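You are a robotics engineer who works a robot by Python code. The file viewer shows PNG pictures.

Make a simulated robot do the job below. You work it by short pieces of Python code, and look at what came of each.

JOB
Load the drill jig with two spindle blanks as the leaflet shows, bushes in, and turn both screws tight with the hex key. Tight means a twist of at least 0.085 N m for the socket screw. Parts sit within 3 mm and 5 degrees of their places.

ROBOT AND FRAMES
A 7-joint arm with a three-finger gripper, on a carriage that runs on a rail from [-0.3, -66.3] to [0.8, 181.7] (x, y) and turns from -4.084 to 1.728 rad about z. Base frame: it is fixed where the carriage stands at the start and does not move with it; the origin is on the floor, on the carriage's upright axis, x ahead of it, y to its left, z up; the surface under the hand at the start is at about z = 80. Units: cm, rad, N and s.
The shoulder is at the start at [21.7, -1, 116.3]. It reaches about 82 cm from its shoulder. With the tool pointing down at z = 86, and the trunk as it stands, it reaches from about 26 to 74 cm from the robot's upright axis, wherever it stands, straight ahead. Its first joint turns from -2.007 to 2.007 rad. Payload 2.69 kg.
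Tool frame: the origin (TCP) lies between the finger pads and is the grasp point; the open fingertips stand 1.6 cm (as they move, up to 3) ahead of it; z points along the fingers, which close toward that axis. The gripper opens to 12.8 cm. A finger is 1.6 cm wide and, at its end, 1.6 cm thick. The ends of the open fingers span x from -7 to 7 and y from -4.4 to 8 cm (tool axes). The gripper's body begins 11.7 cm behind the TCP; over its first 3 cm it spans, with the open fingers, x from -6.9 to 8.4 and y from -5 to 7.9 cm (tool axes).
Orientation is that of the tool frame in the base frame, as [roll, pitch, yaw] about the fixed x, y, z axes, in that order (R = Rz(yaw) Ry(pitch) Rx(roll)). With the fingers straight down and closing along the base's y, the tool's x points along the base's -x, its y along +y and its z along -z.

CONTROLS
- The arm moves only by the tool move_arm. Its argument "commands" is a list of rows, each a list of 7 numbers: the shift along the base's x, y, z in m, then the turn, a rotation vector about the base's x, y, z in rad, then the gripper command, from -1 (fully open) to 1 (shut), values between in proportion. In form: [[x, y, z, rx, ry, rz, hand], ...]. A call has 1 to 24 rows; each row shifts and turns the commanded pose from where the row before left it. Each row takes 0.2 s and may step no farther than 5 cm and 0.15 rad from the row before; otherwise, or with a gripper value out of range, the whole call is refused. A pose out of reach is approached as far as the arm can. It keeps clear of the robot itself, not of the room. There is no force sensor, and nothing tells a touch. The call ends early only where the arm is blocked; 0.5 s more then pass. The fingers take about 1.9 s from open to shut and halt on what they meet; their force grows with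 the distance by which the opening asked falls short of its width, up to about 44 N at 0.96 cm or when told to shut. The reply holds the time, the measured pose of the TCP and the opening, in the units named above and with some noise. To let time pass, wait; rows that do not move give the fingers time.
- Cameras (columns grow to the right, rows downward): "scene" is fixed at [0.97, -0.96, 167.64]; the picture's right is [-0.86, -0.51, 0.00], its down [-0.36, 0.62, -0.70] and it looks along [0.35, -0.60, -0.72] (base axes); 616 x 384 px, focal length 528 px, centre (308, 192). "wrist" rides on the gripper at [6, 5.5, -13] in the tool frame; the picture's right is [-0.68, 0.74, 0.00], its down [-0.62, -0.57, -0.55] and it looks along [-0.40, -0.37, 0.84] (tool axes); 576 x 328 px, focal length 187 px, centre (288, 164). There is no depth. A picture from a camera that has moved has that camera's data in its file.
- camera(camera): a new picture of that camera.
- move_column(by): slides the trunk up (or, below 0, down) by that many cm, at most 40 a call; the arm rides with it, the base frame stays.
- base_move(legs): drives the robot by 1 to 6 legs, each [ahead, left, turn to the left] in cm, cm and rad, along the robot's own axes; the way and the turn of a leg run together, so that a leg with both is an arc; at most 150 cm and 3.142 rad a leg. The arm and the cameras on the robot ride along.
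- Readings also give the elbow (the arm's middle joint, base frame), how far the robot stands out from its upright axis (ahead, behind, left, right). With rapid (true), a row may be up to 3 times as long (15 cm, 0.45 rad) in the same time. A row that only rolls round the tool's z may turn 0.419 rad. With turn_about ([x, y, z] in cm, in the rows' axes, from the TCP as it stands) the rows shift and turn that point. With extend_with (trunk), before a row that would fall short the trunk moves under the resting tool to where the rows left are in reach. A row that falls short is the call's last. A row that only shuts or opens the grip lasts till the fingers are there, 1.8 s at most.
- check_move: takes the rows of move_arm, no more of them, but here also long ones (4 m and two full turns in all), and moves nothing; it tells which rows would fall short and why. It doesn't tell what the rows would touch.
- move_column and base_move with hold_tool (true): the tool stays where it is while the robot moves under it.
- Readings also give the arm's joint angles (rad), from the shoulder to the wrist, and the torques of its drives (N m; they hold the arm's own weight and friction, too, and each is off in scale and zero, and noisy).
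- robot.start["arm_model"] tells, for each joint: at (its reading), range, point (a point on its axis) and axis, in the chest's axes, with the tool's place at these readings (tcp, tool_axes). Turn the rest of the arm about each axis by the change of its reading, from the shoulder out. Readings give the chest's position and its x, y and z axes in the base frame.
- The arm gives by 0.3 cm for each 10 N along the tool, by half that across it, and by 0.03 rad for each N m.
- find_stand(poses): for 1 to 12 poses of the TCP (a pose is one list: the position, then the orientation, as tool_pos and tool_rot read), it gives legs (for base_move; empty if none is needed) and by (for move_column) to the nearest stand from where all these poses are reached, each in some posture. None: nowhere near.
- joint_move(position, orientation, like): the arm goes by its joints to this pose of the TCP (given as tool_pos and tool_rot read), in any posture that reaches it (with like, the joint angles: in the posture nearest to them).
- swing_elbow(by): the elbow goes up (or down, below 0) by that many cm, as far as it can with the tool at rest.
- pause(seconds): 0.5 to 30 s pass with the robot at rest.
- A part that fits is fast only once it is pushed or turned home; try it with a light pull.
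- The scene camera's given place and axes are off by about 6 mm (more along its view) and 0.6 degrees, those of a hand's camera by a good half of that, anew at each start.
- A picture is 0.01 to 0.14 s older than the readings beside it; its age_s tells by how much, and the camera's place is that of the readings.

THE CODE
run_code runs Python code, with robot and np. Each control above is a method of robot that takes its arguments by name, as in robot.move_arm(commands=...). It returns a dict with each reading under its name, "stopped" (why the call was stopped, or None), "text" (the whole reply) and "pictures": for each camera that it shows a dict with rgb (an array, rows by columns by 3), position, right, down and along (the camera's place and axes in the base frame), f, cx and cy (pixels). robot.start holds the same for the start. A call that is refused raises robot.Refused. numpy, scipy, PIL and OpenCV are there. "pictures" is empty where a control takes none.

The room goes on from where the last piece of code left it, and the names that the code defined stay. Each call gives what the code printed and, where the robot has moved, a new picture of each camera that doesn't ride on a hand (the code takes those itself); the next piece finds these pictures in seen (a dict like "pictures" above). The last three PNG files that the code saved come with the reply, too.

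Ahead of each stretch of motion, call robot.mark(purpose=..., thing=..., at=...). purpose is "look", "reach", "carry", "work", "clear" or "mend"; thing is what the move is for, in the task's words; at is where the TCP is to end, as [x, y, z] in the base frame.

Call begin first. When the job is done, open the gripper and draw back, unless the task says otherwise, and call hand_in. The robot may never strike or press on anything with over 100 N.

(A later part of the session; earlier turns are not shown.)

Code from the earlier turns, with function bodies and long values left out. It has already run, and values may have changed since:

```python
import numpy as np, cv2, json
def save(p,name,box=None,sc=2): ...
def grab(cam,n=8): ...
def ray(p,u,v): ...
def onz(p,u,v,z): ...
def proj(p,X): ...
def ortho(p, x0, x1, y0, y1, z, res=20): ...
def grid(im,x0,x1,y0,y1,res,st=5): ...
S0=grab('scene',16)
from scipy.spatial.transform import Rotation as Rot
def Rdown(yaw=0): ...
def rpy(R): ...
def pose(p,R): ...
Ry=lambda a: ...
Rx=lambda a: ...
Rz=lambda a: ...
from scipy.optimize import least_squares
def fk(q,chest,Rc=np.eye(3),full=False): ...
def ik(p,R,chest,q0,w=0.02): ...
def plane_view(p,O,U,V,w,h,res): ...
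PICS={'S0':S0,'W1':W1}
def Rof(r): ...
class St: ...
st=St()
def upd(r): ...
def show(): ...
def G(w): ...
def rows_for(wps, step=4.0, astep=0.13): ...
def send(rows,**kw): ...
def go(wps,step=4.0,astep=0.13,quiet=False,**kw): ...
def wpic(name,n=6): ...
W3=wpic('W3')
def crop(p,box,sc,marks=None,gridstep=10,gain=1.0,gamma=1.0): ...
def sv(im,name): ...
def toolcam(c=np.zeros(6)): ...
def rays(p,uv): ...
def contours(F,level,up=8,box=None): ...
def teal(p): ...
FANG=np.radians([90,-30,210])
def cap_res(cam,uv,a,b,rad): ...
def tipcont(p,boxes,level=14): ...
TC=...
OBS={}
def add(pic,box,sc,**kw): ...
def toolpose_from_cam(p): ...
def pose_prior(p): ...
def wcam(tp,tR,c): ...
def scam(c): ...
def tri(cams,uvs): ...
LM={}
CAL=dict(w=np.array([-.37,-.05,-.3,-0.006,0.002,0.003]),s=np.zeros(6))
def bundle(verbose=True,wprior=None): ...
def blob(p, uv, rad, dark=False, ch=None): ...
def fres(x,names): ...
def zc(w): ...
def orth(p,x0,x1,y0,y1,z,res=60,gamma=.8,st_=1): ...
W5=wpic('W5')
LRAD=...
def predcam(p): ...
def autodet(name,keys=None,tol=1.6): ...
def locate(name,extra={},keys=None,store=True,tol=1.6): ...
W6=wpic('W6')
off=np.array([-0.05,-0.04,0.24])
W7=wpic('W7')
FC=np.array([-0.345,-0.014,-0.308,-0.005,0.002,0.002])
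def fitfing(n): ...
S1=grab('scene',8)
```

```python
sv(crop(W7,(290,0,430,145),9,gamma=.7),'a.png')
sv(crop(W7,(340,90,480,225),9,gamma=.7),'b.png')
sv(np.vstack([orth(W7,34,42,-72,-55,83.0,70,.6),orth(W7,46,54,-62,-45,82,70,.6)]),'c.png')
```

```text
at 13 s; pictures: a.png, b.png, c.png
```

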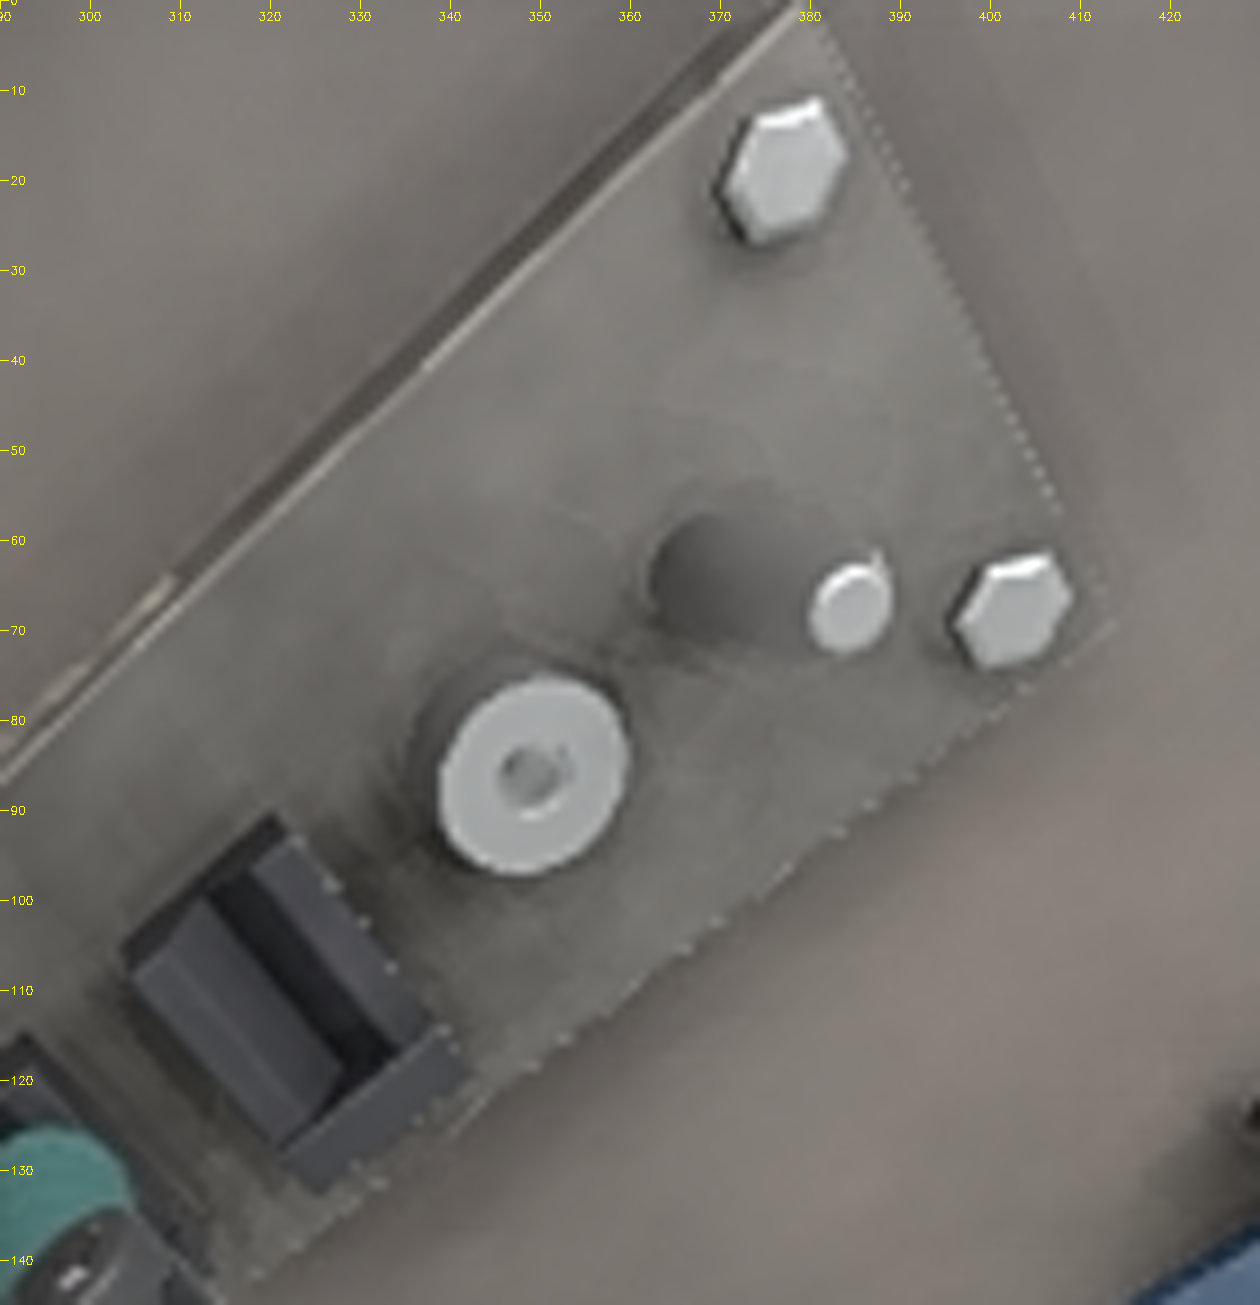

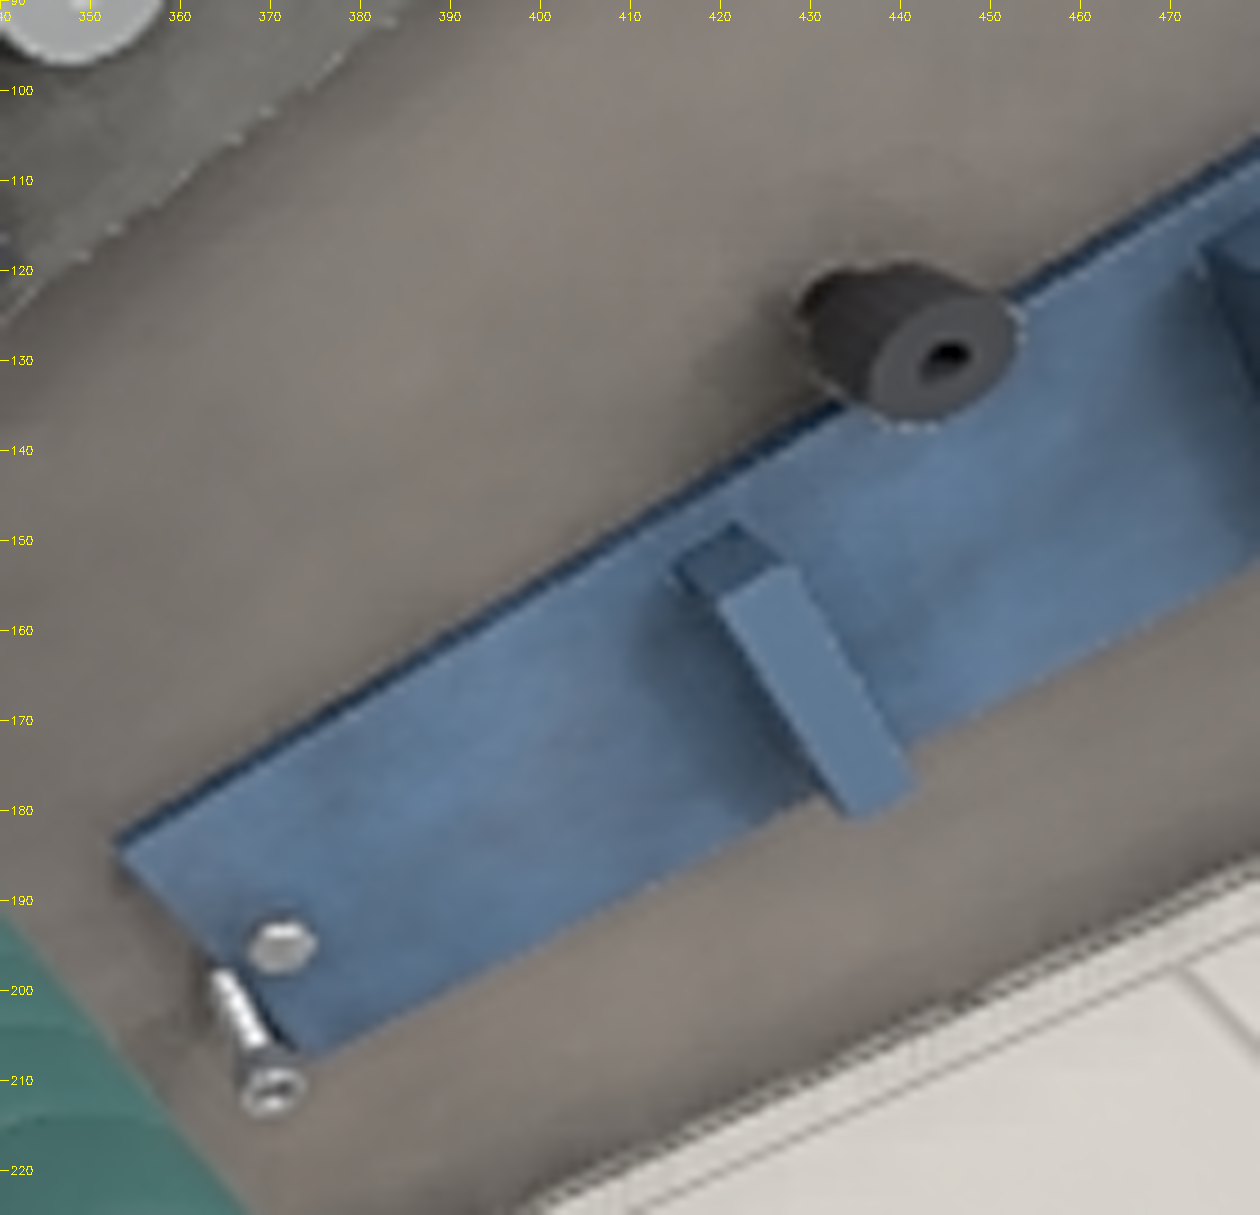

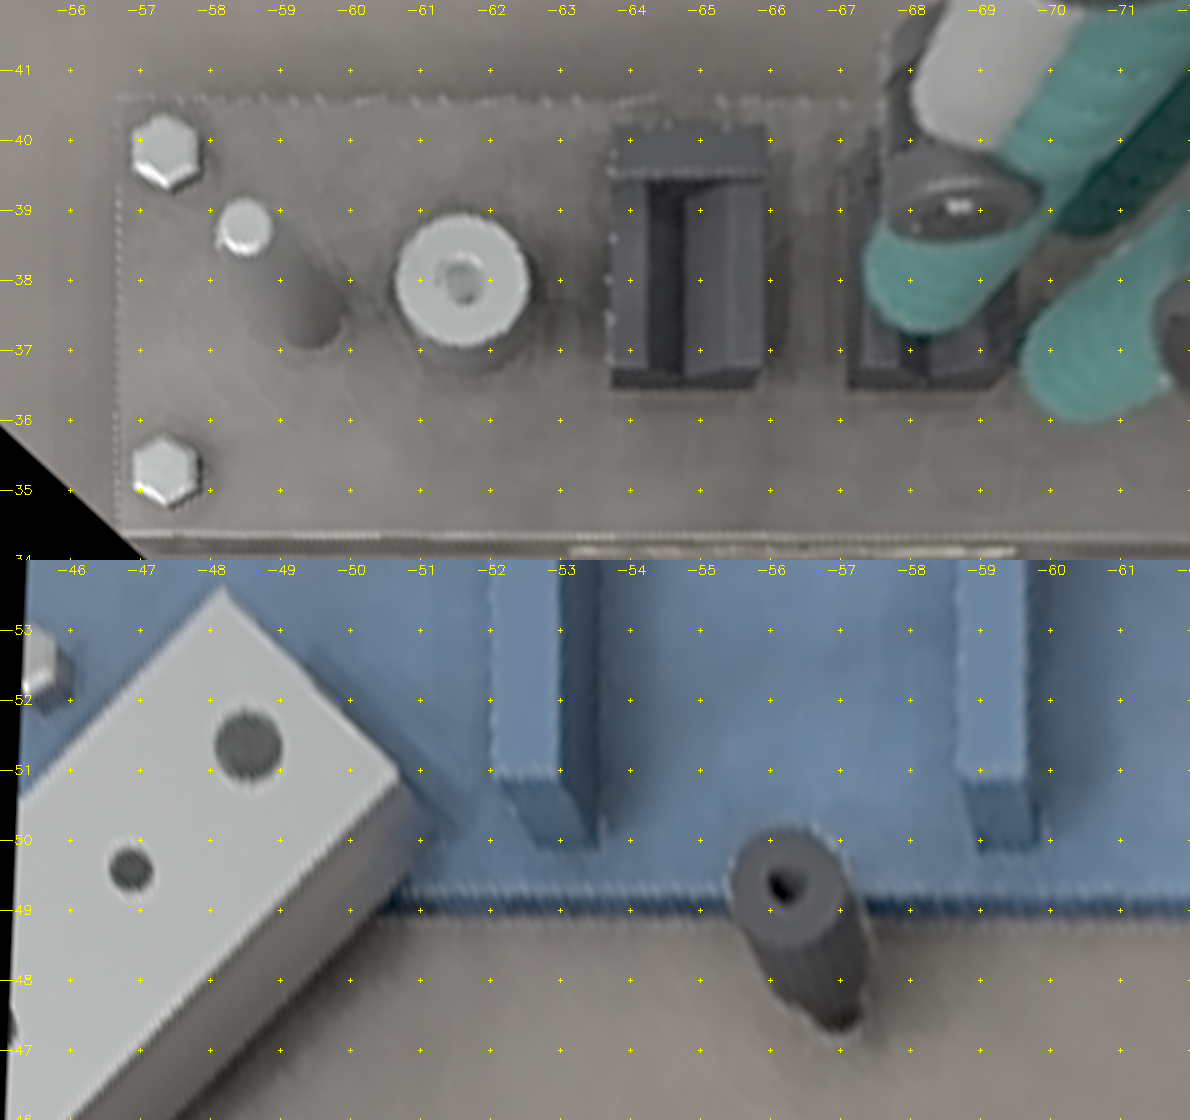

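```python
add('W7',(290,0),9,postL=(533,776),dowL=(850,609))
add('W7',(340,90),9,bush1=(944,356),scr1=(273,1089))
add('W7',(0,0),2.5,scr2=(621,636))
for k in('b1F','b2F','b2B'): OBS.pop(('W5',k),None)
for key in list(OBS):
    if key[1] in('bL',) and key[0] in('W5','W6'): OBS.pop(key)
bundle()
robot.mark(purpose='mend',thing='first spindle blank',at=[37.9,-48.2,84.6])
off=np.array([-0.05,-0.03,0.26])
tgt=np.array([37.92,-48.22,84.56])
r=go([((37.25,-67,90.3),None,G(2.6)),((37.4,-55,90.5),None,None),((37.85,-49.5,88.5),None,None),(tgt+off+[0,0,1.2],None,None),(tgt+off,None,None,2)],step=3.5)
W8=wpic('W8'); locate('W8')
sv(crop(W8,(220,70,360,200),9,gamma=.7),'b.png')
```

```text
wrist [-0.358 -0.049 -0.306  0.003 -0.002  0.003] +- [0.147 0.147 0.325 0.002 0.002 0.002] 
scene [ 0.319 -0.015 -0.451 -0.003 -0.006 -0.014]
W1 d [-0.003  0.041 -0.026  0.001 -0.    -0.001] rms 0.11 []
W2 d [ 0.033 -0.025  0.008  0.    -0.     0.001] rms 0.20 [('keyS', [0.9, -0.3])]
W3 d [ 0.026 -0.009  0.066 -0.001  0.001 -0.001] rms 0.16 []
W4 d [-0.049 -0.044 -0.02  -0.    -0.     0.   ] rms 0.08 []
W5 d [-0.031  0.016  0.02  -0.    -0.     0.   ] rms 0.06 []
W6 d [ 0.018  0.006 -0.01   0.    -0.     0.   ] rms 0.07 []
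W7 d [ 0.001  0.015 -0.027  0.    -0.    -0.   ] rms 0.08 []
b1B [ 39.793 -48.008  81.67 ]; b1F [ 35.951 -47.917  81.779]; b2B [ 39.812 -44.369  81.841]; b2F [ 36.012 -44.325  81.859]; bL [ 53.656 -73.99   80.604]; bush1 [ 49.216 -56.349  82.041]; bush2 [ 60.11  -73.863  82.44 ]; dowL [ 37.804 -59.197  85.313]; dowR [ 37.715 -74.165  85.402]; h1 [ 53.746 -77.147  82.404]; h2 [ 53.731 -80.913  82.429]; h3 [ 53.687 -84.833  82.303]; h4 [ 53.665 -88.455  82.517]; jBL [ 40.219 -57.104  82.091]; jBR [ 40.089 -76.327  82.076]; jFL [ 35.404 -57.057  82.083]; jFR [ 35.292 -76.234  82.176]; kB [ 38.623 -85.883  80.702]; kF [ 34.638 -85.802  80.739]; keyF [ 32.904 -88.816  81.678]; keyS [ 42.154 -85.514  81.694]; pL [ 53.886 -44.211  80.777]; pR [ 53.743 -67.26   80.838]; ph1 [ 51.847 -48.246  81.448]; ph2 [ 50.15  -46.431  81.342]; ph3 [ 47.873 -44.113  81.275]; ph4 [ 45.369 -41.53   81.16 ]; ph5 [ 43.15  -39.223  81.035]; ph6 [ 41.392 -37.43   80.976]; postL [ 37.786 -61.708  83.468]; postR [ 37.721 -71.719  83.455]; rL [ 37.913 -41.333  80.358]; rR [ 37.85  -50.957  80.451]; scr1 [ 54.569 -68.601  82.535]; scr2 [ 50.139 -90.259  82.182]; t 15.3 pos [ 37.93 -48.35  84.72] cmd [ 37.87 -48.25  84.82] rot [3.141, 0.0, 3.14] rerr [ 0.001 -0.    -0.002] w 2.57 stopped None
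   q [-1.     1.377  0.391  2.403 -0.101  0.401 -0.482] tau [ 1.48  0.4  -8.64 -2.11  0.    0.11 -0.08] chest [-0.14, -51.96, 108.13]
W8 tp [ 37.824 -48.266  84.607] d [-0.027  0.02  -0.099] rot vs cmd [ 0.     0.    -0.002] tp-cmd [-0.046 -0.016 -0.213] {'jFL': [0.2, 0.0], 'jFR': [-0.0, 0.0], 'kB': [-0.0, -0.0], 'kF': [0.2, -0.1], 'pL': [0.0, -0.1], 'rL': [-0.0, -0.1], 'bL': [-0.7, 0.7], 'h1': [-0.0, -0.1], 'h2': [0.1, -0.0], 'ph3': [0.0, -0.0], 'ph4': [-0.0, -0.1], 'ph5': [-0.0, -0.0], 'ph6': [-0.0, 0.1]}
at 15 s; pictures: scene, b.png
```

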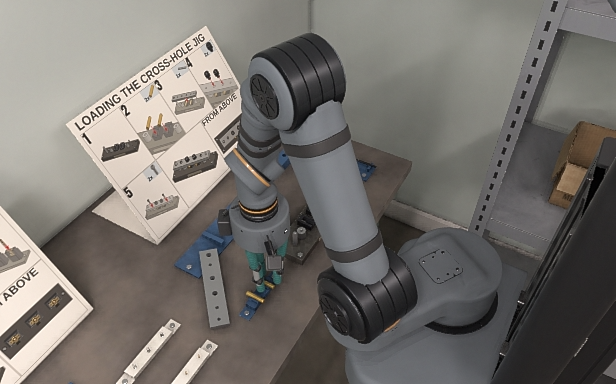

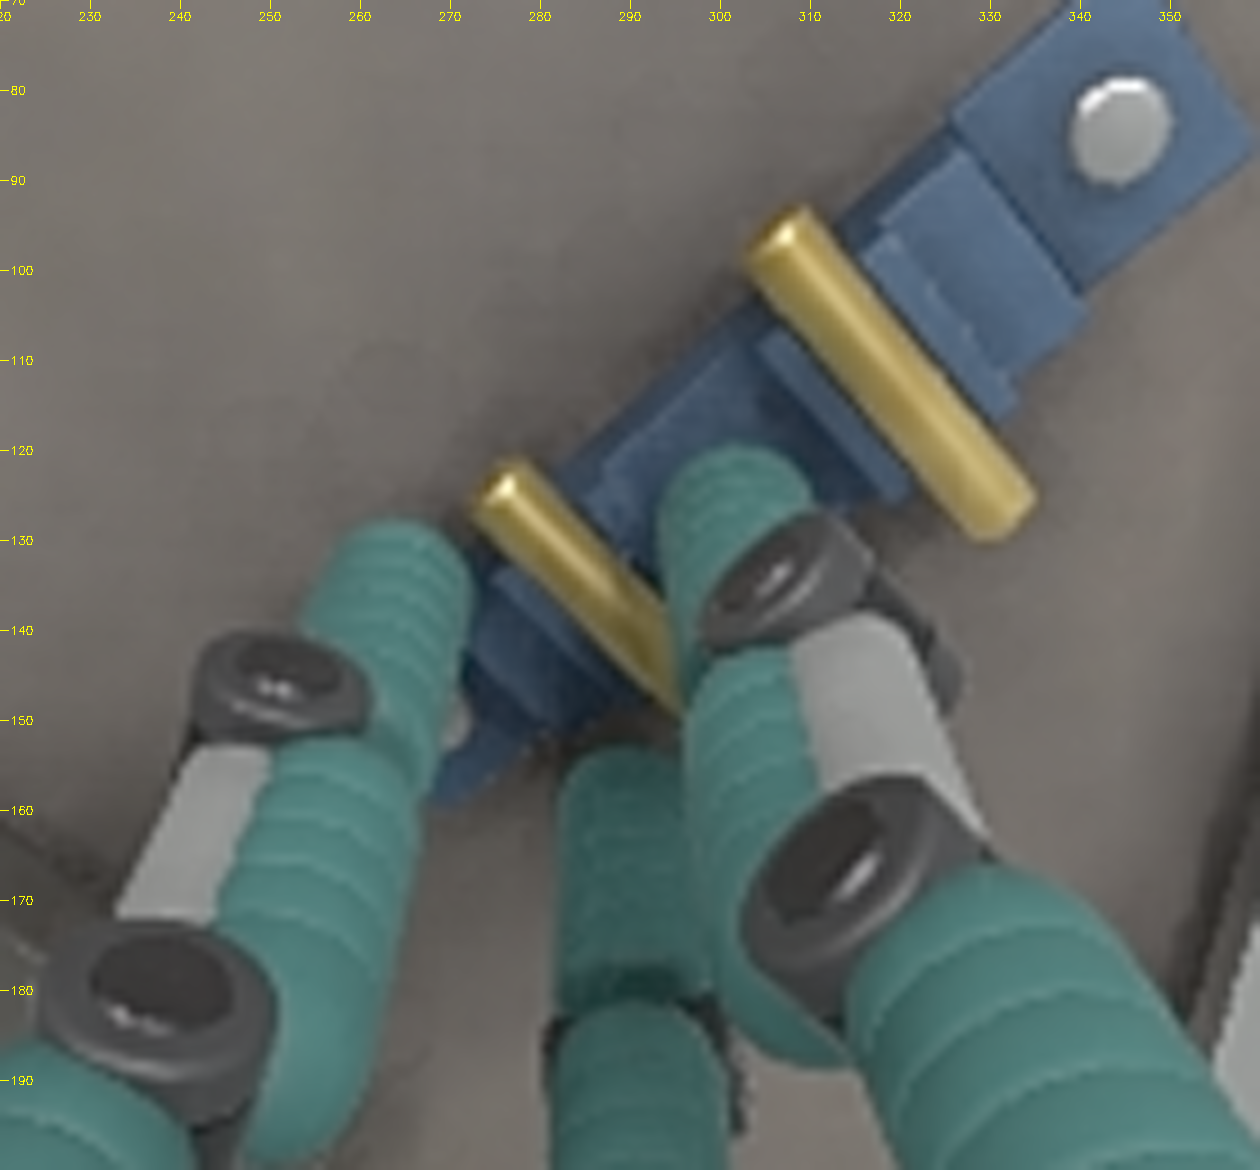

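```python
r=go([(None,None,G(0.7)),(None,None,None)])
W9=wpic('W9'); locate('W9')
r=go([(st.cp+[0,0,0.4],None,None,3),(st.cp+[0,0,1.0],None,None,2)])
W10=wpic('W10'); locate('W10')
sv(np.hstack([crop(W9,(250,100,320,175),9,gamma=.7),crop(W10,(250,100,320,175),9,gamma=.7)]),'b.png')
```

```text
t 16.5 pos [ 37.95 -48.34  84.74] cmd [ 37.87 -48.25  84.82] rot [3.14, 0.0, -3.141] rerr [0.002 0.    0.001] w 1.48 stopped None
   q [-1.     1.377  0.391  2.403 -0.098  0.401 -0.485] tau [ 1.83  0.41 -9.01 -2.75 -0.07 -0.07 -0.04] chest [-0.14, -51.96, 108.13]
W9 tp [ 37.853 -48.267  84.639] d [-0.019  0.012 -0.088] rot vs cmd [ 0.001 -0.    -0.001] tp-cmd [-0.017 -0.017 -0.181] {'jFL': [0.1, -0.0], 'jFR': [0.0, 0.0], 'kB': [-0.1, -0.2], 'kF': [0.1, -0.1], 'pL': [0.0, -0.1], 'rL': [-0.0, -0.1], 'bL': [-0.2, 0.5], 'h1': [0.0, 0.0], 'h2': [0.0, 0.0], 'ph2': [-0.1, -0.0], 'ph3': [0.0, -0.0], 'ph4': [0.0, 0.0], 'ph5': [-0.0, 0.1], 'ph6': [-0.0, 0.0]}
t 17.9 pos [ 37.91 -48.45  85.56] cmd [ 37.87 -48.25  85.82] rot [3.141, 0.0, 3.14] rerr [ 0.001 -0.    -0.002] w 1.48 stopped None
   q [-0.991  1.367  0.354  2.398 -0.112  0.45  -0.494] tau [ 2.13 -0.44 -8.21 -2.75 -0.12  0.01 -0.13] chest [-0.15, -51.97, 108.13]
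W10 tp [ 37.908 -48.318  85.616] d [-0.019  0.07   0.002] rot vs cmd [ 0.    -0.    -0.002] tp-cmd [ 0.038 -0.068 -0.204] {'jFL': [0.1, 0.0], 'jFR': [0.0, -0.0], 'kB': [-0.0, -0.2], 'kF': [0.1, -0.1], 'pL': [0.1, -0.0], 'pR': [0.4, -0.7], 'rL': [-0.1, -0.1], 'bL': [-0.9, 0.6], 'h1': [-0.1, 0.1], 'h2': [0.1, 0.1], 'ph2': [-0.0, 0.0], 'ph3': [0.0, 0.0], 'ph4': [-0.0, 0.1], 'ph5': [0.1, -0.0], 'ph6': [0.0, -0.0]}
at 18 s; pictures: scene, b.png
```

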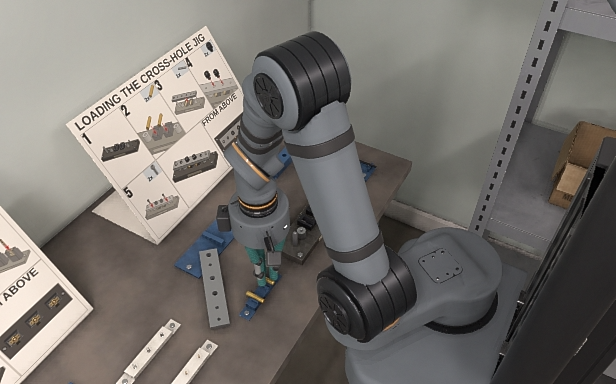

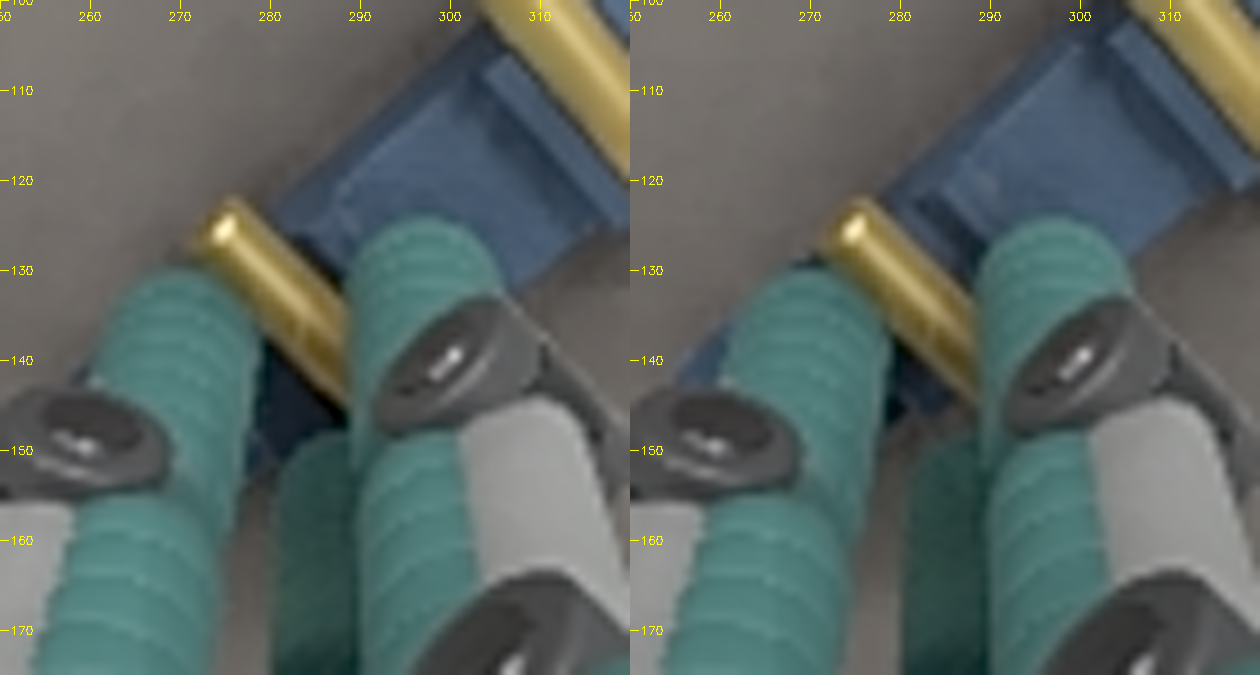

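```python
robot.mark(purpose='carry',thing='first spindle blank',at=[37.15,-68.8,86.4])
off=np.array([0.0,0.04,0.22])
r=go([((37.8,-49.5,89.0),None,None,2),((37.4,-55,90.6),None,None),((37.2,-65.5,90.3),None,None),((37.15,-68.3,88.8),None,None),(np.array([37.15,-68.82,87.2])+off,None,None,2)],step=3.2)
W11=wpic('W11'); locate('W11')
sv(np.hstack([crop(W10,(250,95,320,175),9,gamma=.7),crop(W11,(250,95,320,175),9,gamma=.7)]),'b.png')
sv(orth(W11,34,42,-72,-60,83.03,90,.6),'c.png')
```

```text
t 20.5 pos [ 37.14 -68.78  87.28] cmd [ 37.15 -68.78  87.42] rot [3.14, 0.0, 3.14] rerr [ 0.002 -0.    -0.002] w 1.48 stopped None
   q [-0.579  1.522  0.445  2.119 -0.171  0.67  -1.121] tau [  1.1   -0.28 -10.22  -3.78  -0.14  -0.05   0.1 ] chest [-0.29, -52.0, 108.36]
W11 tp [ 37.13  -68.841  87.227] d [-0.045 -0.06  -0.02 ] rot vs cmd [ 0.001 -0.    -0.002] tp-cmd [-0.02  -0.061 -0.193] {'jBL': [0.0, 0.0], 'jFL': [0.1, 0.1], 'jFR': [-0.0, -0.1], 'kF': [-0.1, -0.0], 'pR': [-0.1, 0.1], 'ph1': [-0.1, -0.0], 'ph2': [0.1, -0.0]}
at 20 s; pictures: scene, b.png, c.png
```

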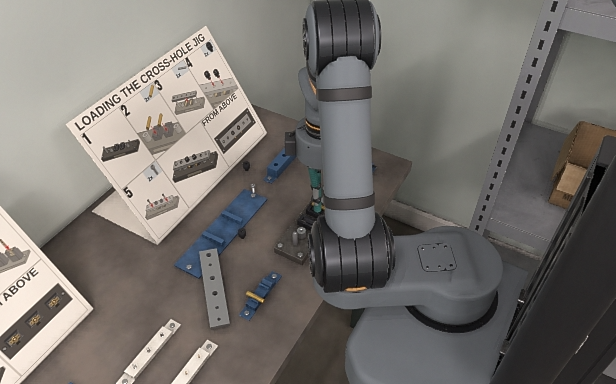

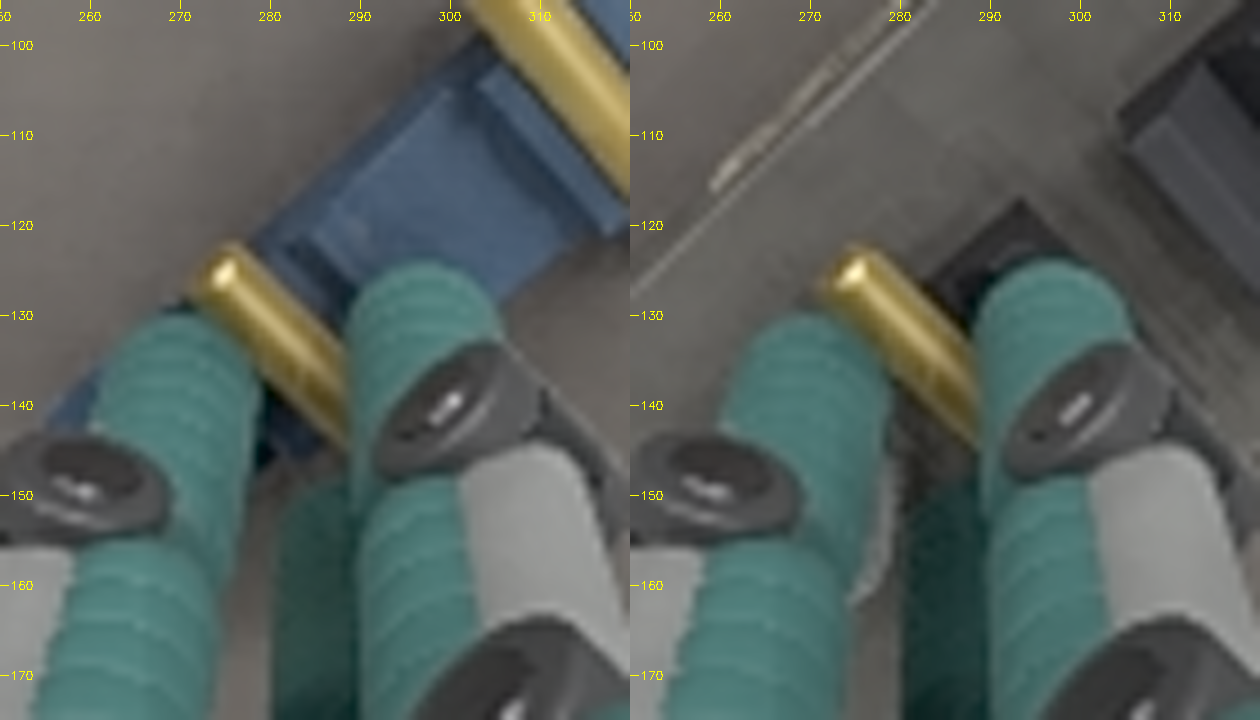

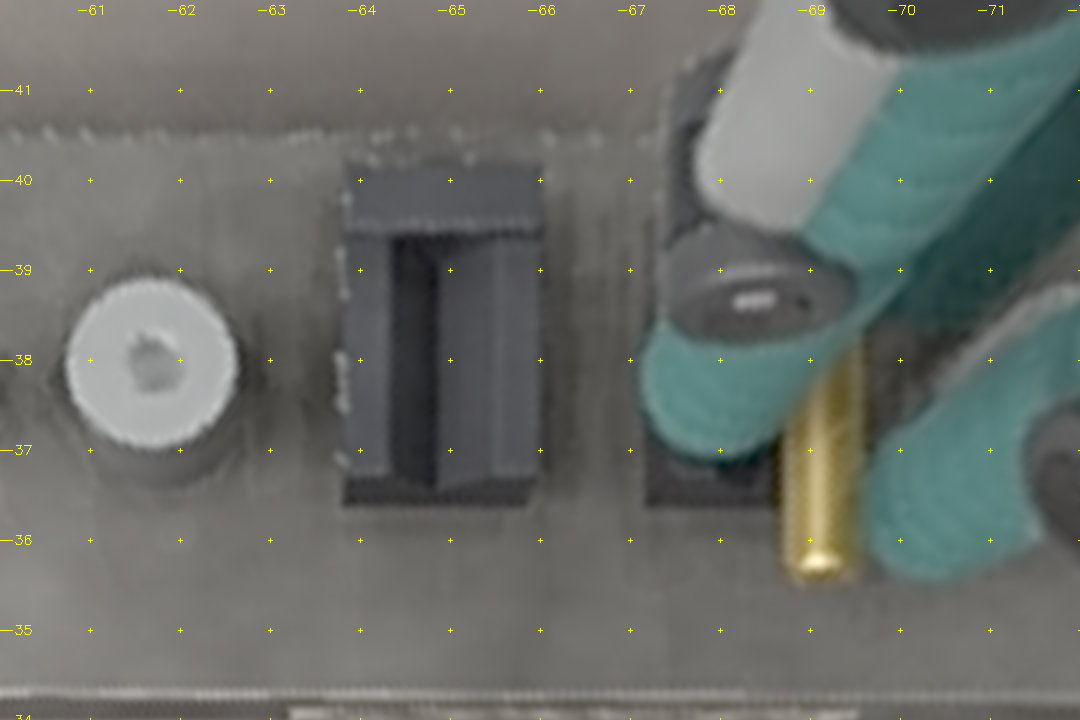

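```python
cur=W11['cam']['tp']
tgt=np.array([37.24,-68.83,86.33])
r=go([(st.cp+(tgt-cur),None,None,3)])
W12=wpic('W12'); locate('W12')
robot.mark(purpose='clear',thing='first spindle blank',at=[37.3,-67,90])
r=go([(None,None,G(2.3))])
W13=wpic('W13'); locate('W13')
sv(np.hstack([crop(W12,(250,95,320,175),9,gamma=.7),crop(W13,(250,95,320,175),9,gamma=.7)]),'b.png')
sv(orth(W13,34,42,-72,-60,83.05,90,.6),'c.png')
```

```text
t 21.4 pos [ 37.3  -68.99  86.4 ] cmd [ 37.26  -68.769  86.523] rot [3.14, 0.0, 3.14] rerr [ 0.002 -0.    -0.002] w 1.48 stopped None
   q [-0.581  1.522  0.473  2.119 -0.162  0.639 -1.107] tau [  0.62   0.47 -10.74  -3.12  -0.09  -0.06   0.03] chest [-0.29, -52.01, 108.36]
W12 tp [ 37.279 -68.883  86.363] d [ 0.021  0.028 -0.006] rot vs cmd [ 0.001  0.001 -0.002] tp-cmd [ 0.018 -0.114 -0.159] {'jBL': [0.0, 0.0], 'jFL': [0.1, 0.1], 'jFR': [-0.0, -0.1], 'kF': [-0.1, -0.0], 'pR': [0.1, 0.0], 'ph1': [-0.1, -0.0]}
t 22.0 pos [ 37.28 -68.96  86.42] cmd [ 37.26  -68.769  86.523] rot [3.141, 0.0, 3.14] rerr [ 0.001 -0.    -0.002] w 2.35 stopped None
   q [-0.583  1.522  0.473  2.121 -0.162  0.637 -1.107] tau [  1.26   0.1  -10.77  -3.4   -0.08  -0.03  -0.04] chest [-0.29, -51.99, 108.36]
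W13 tp [ 37.266 -68.852  86.382] d [ 0.027  0.026 -0.005] rot vs cmd [ 0.     0.    -0.002] tp-cmd [ 0.006 -0.083 -0.141] {'jBL': [0.0, 0.0], 'jFL': [0.0, 0.1], 'jFR': [0.1, -0.2], 'kF': [-0.1, -0.0], 'pR': [0.1, -0.0], 'h1': [-0.2, 0.2], 'ph1': [-0.0, -0.1]}
at 22 s; pictures: scene, b.png, c.png
```

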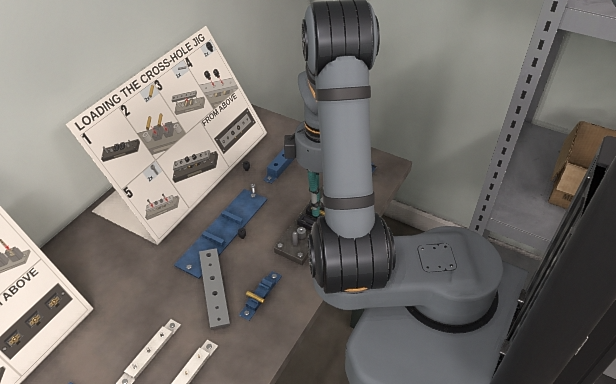

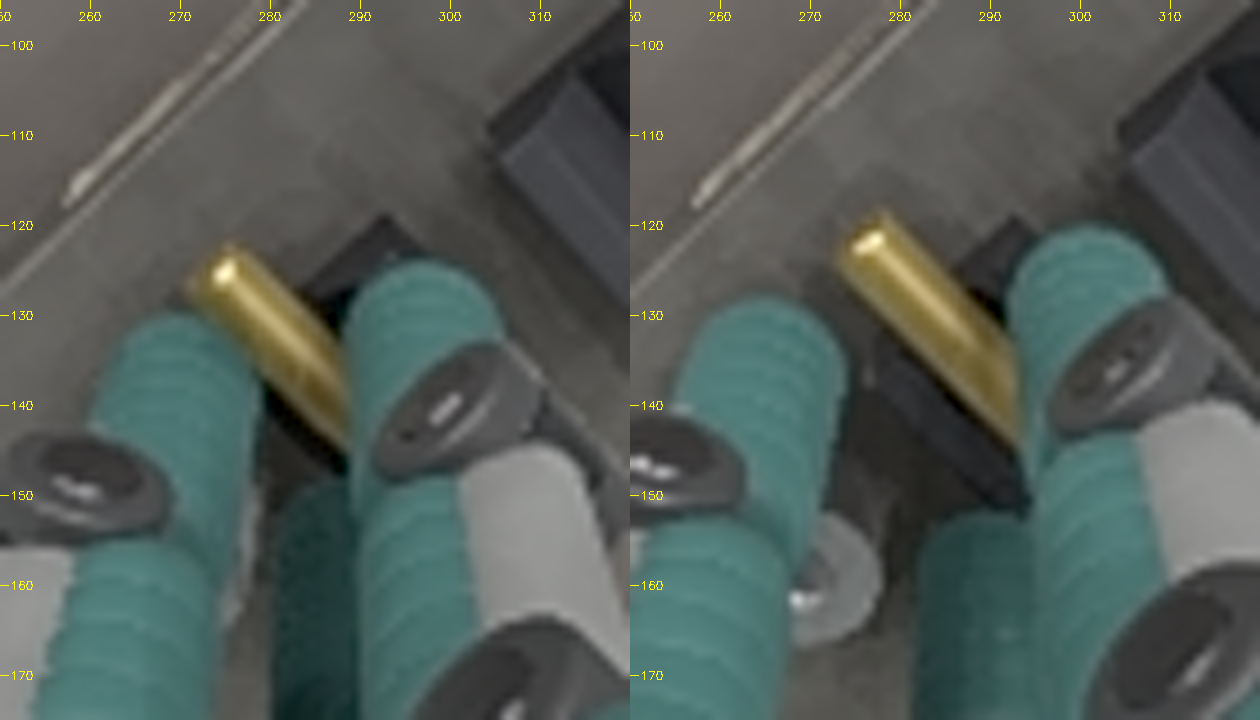

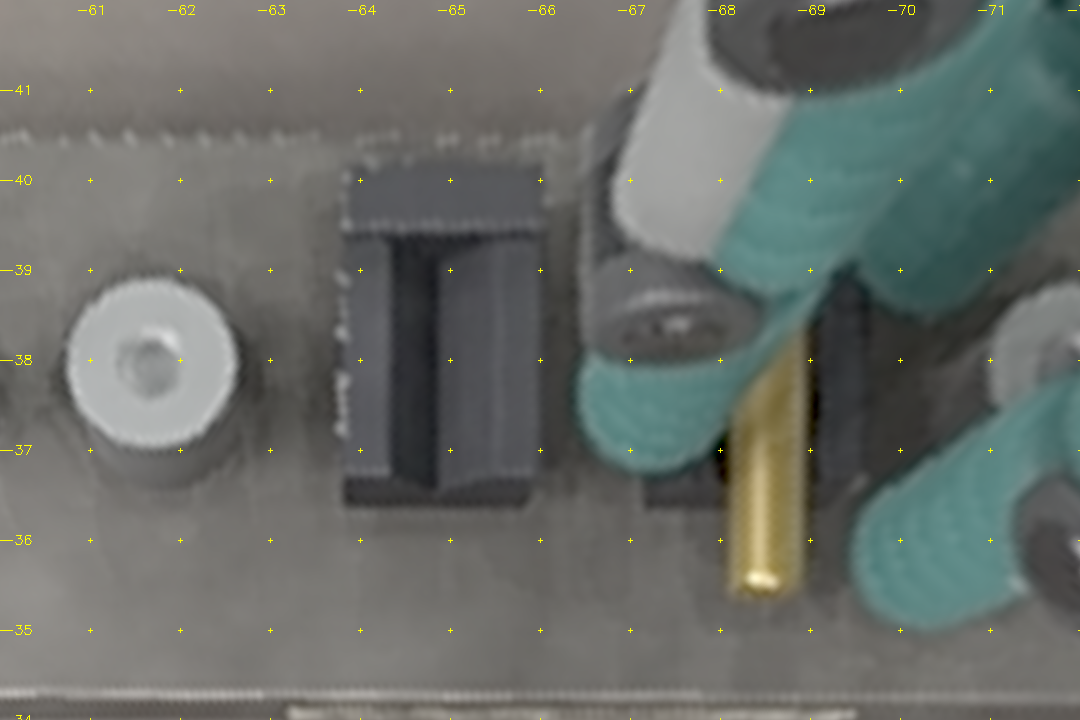

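```python
robot.mark(purpose='reach',thing='second spindle blank',at=[37.9,-44.66,84.6])
off=np.array([0.02,0.02,0.21])
tgt=np.array([37.89,-44.66,84.60])
r=go([(st.cp+[0,0,1.6],None,None),((37.3,-66,90.0),None,G(2.65)),((37.6,-55,90.3),None,None),((37.85,-46,88.0),None,None),(tgt+off+[0,0,1.2],None,None),(tgt+off,None,None,2)],step=3.8)
W14=wpic('W14'); locate('W14')
sv(np.hstack([crop(W8,(250,100,320,175),9,gamma=.7),crop(W14,(250,100,320,175),9,gamma=.7)]),'b.png')
```

```text
t 24.7 pos [ 37.78 -44.68  84.74] cmd [ 37.91 -44.64  84.81] rot [3.141, 0.0, 3.14] rerr [ 0.001 -0.    -0.002] w 2.65 stopped None
   q [-1.093  1.344  0.407  2.395 -0.099  0.394 -0.354] tau [ 0.94  0.11 -8.47 -2.72  0.05 -0.1  -0.05] chest [-0.3, -51.99, 108.36]
W14 tp [ 37.814 -44.596  84.631] d [ 0.001  0.028 -0.076] rot vs cmd [ 0.001  0.001 -0.001] tp-cmd [-0.096  0.044 -0.179] {'jFL': [0.2, -0.1], 'jFR': [-0.1, 0.0], 'kB': [0.2, 0.0], 'kF': [0.1, -0.1], 'bL': [-0.5, 0.2], 'h1': [-0.1, -0.1], 'h2': [0.1, 0.0], 'ph4': [0.0, -0.1], 'ph5': [0.0, -0.0], 'ph6': [-0.0, 0.0]}
at 25 s; pictures: scene, b.png
```

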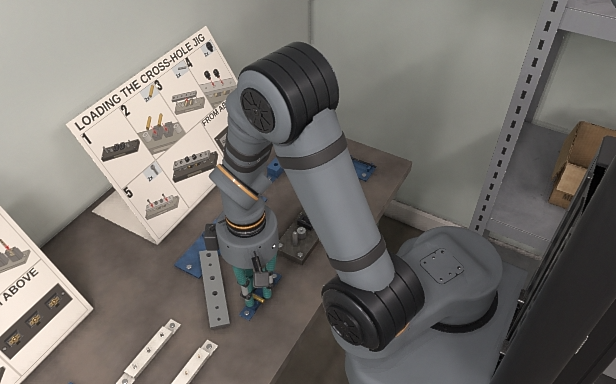

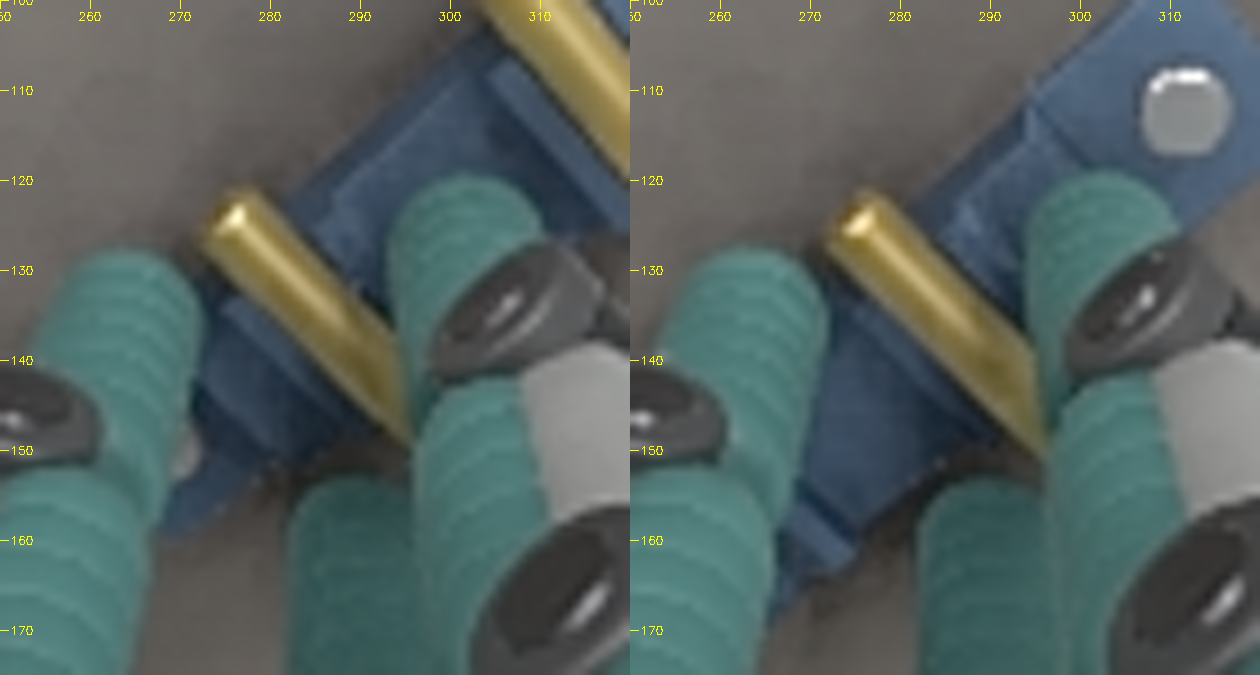

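```python
r=go([(st.cp+[0,-0.05,-0.03],None,G(0.7)),(None,None,None),(None,None,None)])
robot.mark(purpose='carry',thing='second spindle blank',at=[37.25,-65.2,86.4])
r=go([(st.cp+[0,0,0.4],None,None,2),(st.cp+[0,0,1.2],None,None,1)])
W15=wpic('W15'); locate('W15')
if st.w>1.3:
    off=np.array([0.0,0.06,0.19])
    r=go([((37.8,-46.5,89.0),None,None,2),((37.4,-54,90.6),None,None),((37.25,-62.5,90.4),None,None),((37.22,-65.0,88.8),None,None),(np.array([37.22,-65.22,87.2])+off,None,None,2)],step=3.2)
    W16=wpic('W16'); locate('W16')
    sv(np.hstack([crop(W11,(250,95,320,175),9,gamma=.7),crop(W16,(250,95,320,175),9,gamma=.7)]),'b.png')
    sv(orth(W16,34,42,-72,-60,83.03,90,.6),'c.png')
```

```text
t 26.0 pos [ 37.94 -44.63  84.61] cmd [ 37.91 -44.69  84.78] rot [3.14, 0.0, 3.14] rerr [ 0.002 -0.    -0.002] w 1.48 stopped None
   q [-1.089  1.342  0.407  2.393 -0.093  0.398 -0.365] tau [ 2.69  0.81 -9.04 -2.93 -0.2  -0.3  -0.02] chest [-0.31, -51.97, 108.36]
t 27.0 pos [ 37.87 -44.79  85.86] cmd [ 37.91 -44.69  85.98] rot [3.141, 0.0, 3.14] rerr [ 0.001 -0.    -0.002] w 1.48 stopped None
   q [-1.08   1.332  0.361  2.391 -0.113  0.45  -0.372] tau [ 1.64  0.51 -8.58 -2.81 -0.06 -0.02 -0.04] chest [-0.29, -52.0, 108.35]
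W15 tp [ 37.897 -44.691  85.82 ] d [-0.064  0.019 -0.013] rot vs cmd [ 0.001  0.001 -0.002] tp-cmd [-0.013 -0.001 -0.16 ] {'jBR': [0.1, -0.4], 'jFL': [-0.1, 0.0], 'jFR': [-0.2, 0.1], 'kB': [0.1, 0.1], 'kF': [0.1, -0.1], 'pR': [0.2, -0.5], 'rL': [0.1, -0.2], 'h1': [-0.3, 0.2], 'h2': [-0.0, 0.2], 'ph4': [0.0, 0.1], 'ph5': [0.0, 0.1], 'ph6': [-0.0, 0.0]}
t 29.6 pos [ 37.3  -65.3   87.11] cmd [ 37.22 -65.16  87.39] rot [3.14, -0.001, 3.14] rerr [ 0.002  0.001 -0.002] w 1.48 stopped None
   q [-0.56   1.424  0.367  2.255 -0.155  0.606 -1.023] tau [ 1.42  0.15 -9.44 -3.29  0.08  0.06 -0.05] chest [-0.32, -52.13, 108.03]
W16 tp [ 37.252 -65.278  87.12 ] d [-0.082 -0.035 -0.008] rot vs cmd [ 0.002  0.002 -0.002] tp-cmd [ 0.032 -0.118 -0.27 ] {'jBL': [-0.1, 0.3], 'jFL': [0.0, 0.2], 'jFR': [0.0, -0.1], 'kF': [-0.1, 0.0], 'pL': [0.5, -0.3], 'rR': [0.2, -0.2], 'ph1': [-0.5, 0.1], 'ph2': [-0.4, 0.2], 'ph3': [0.0, -0.2]}
at 30 s; pictures: scene, b.png, c.png
```

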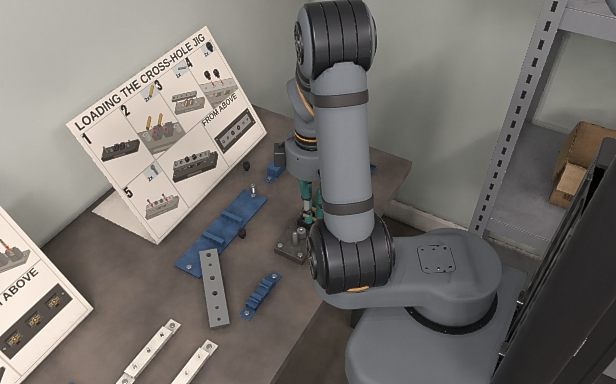

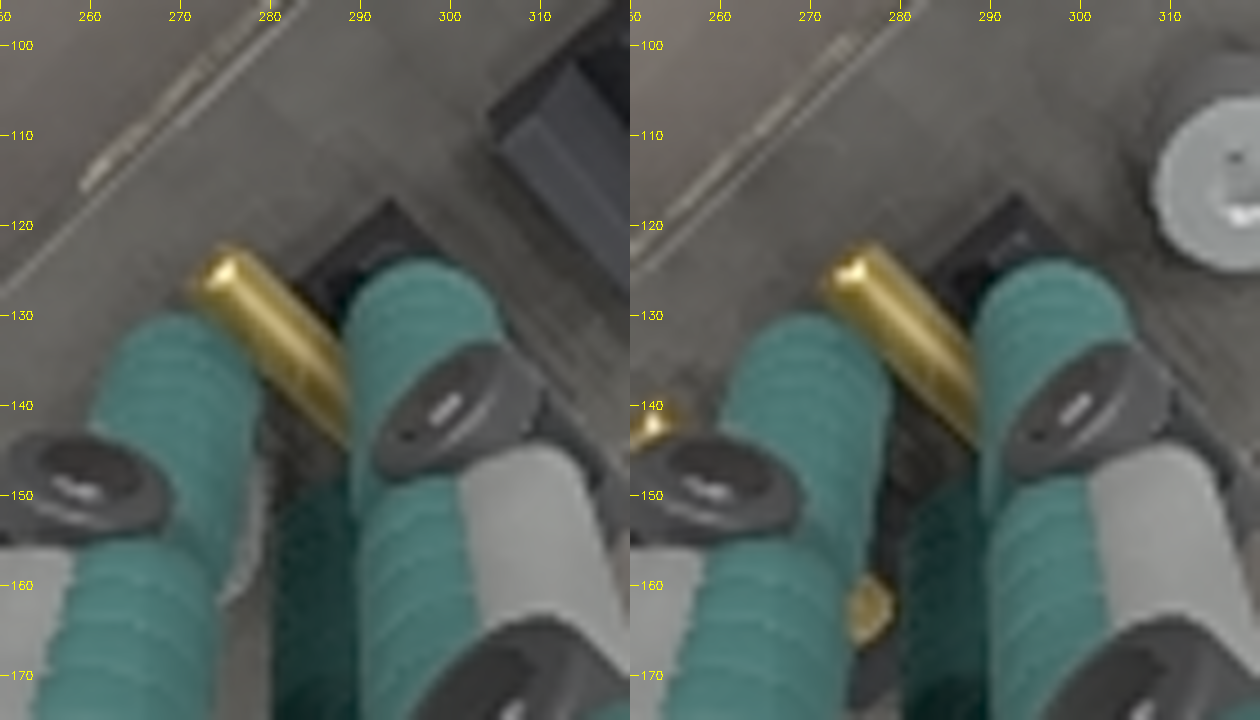

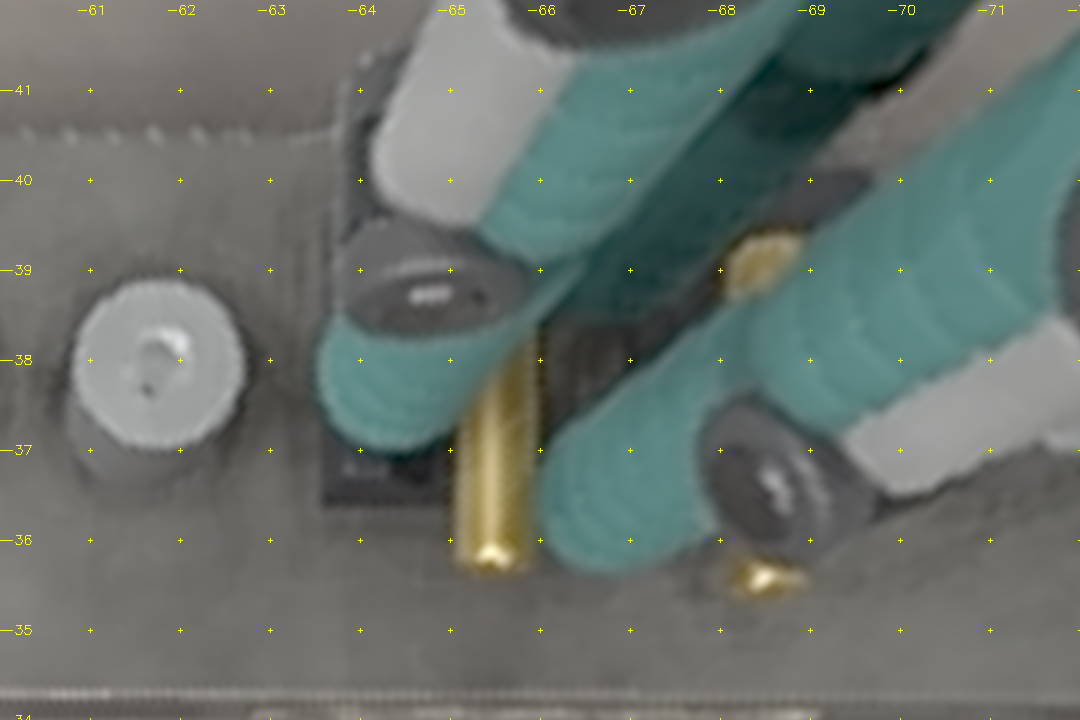

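```python
cur=W16['cam']['tp']
tgt=np.array([37.29,-65.24,86.34])
r=go([(st.cp+(tgt-cur),None,None,3)])
W17=wpic('W17'); locate('W17')
robot.mark(purpose='clear',thing='second spindle blank',at=[38,-63,91])
r=go([(None,None,G(2.15))])
W18=wpic('W18'); locate('W18')
sv(np.hstack([crop(W13,(250,95,320,175),9,gamma=.7),crop(W18,(250,95,320,175),9,gamma=.7)]),'b.png')
sv(orth(W18,34,42,-72,-60,83.05,90,.6),'c.png')
```

```text
t 30.6 pos [ 37.37 -65.43  86.38] cmd [ 37.258 -65.122  86.61 ] rot [3.141, 0.0, 3.14] rerr [ 0.001 -0.    -0.002] w 1.48 stopped None
   q [-0.628  1.492  0.412  2.218 -0.152  0.593 -1.019] tau [ 1.1   0.04 -9.66 -3.05 -0.12 -0.13  0.02] chest [-0.3, -51.88, 108.07]
W17 tp [ 37.31  -65.22   86.365] d [-0.048  0.069 -0.053] rot vs cmd [ 0.     0.    -0.002] tp-cmd [ 0.052 -0.098 -0.245] {'jFR': [0.1, -0.3], 'kF': [-0.1, 0.1]}
t 31.2 pos [ 37.39 -65.47  86.36] cmd [ 37.258 -65.122  86.61 ] rot [3.141, 0.0, 3.14] rerr [ 0.001 -0.    -0.002] w 2.14 stopped None
   q [-0.627  1.491  0.412  2.218 -0.152  0.593 -1.019] tau [ 1.79  0.11 -9.19 -3.15 -0.12  0.07 -0.03] chest [-0.28, -51.92, 108.07]
W18 tp [ 37.326 -65.21   86.39 ] d [-0.047  0.116 -0.01 ] rot vs cmd [ 0.001  0.001 -0.001] tp-cmd [ 0.069 -0.088 -0.221] {'jFR': [-0.1, -0.2], 'kF': [-0.1, 0.0], 'bL': [0.3, 0.0]}
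at 31 s; pictures: scene, b.png, c.png
```

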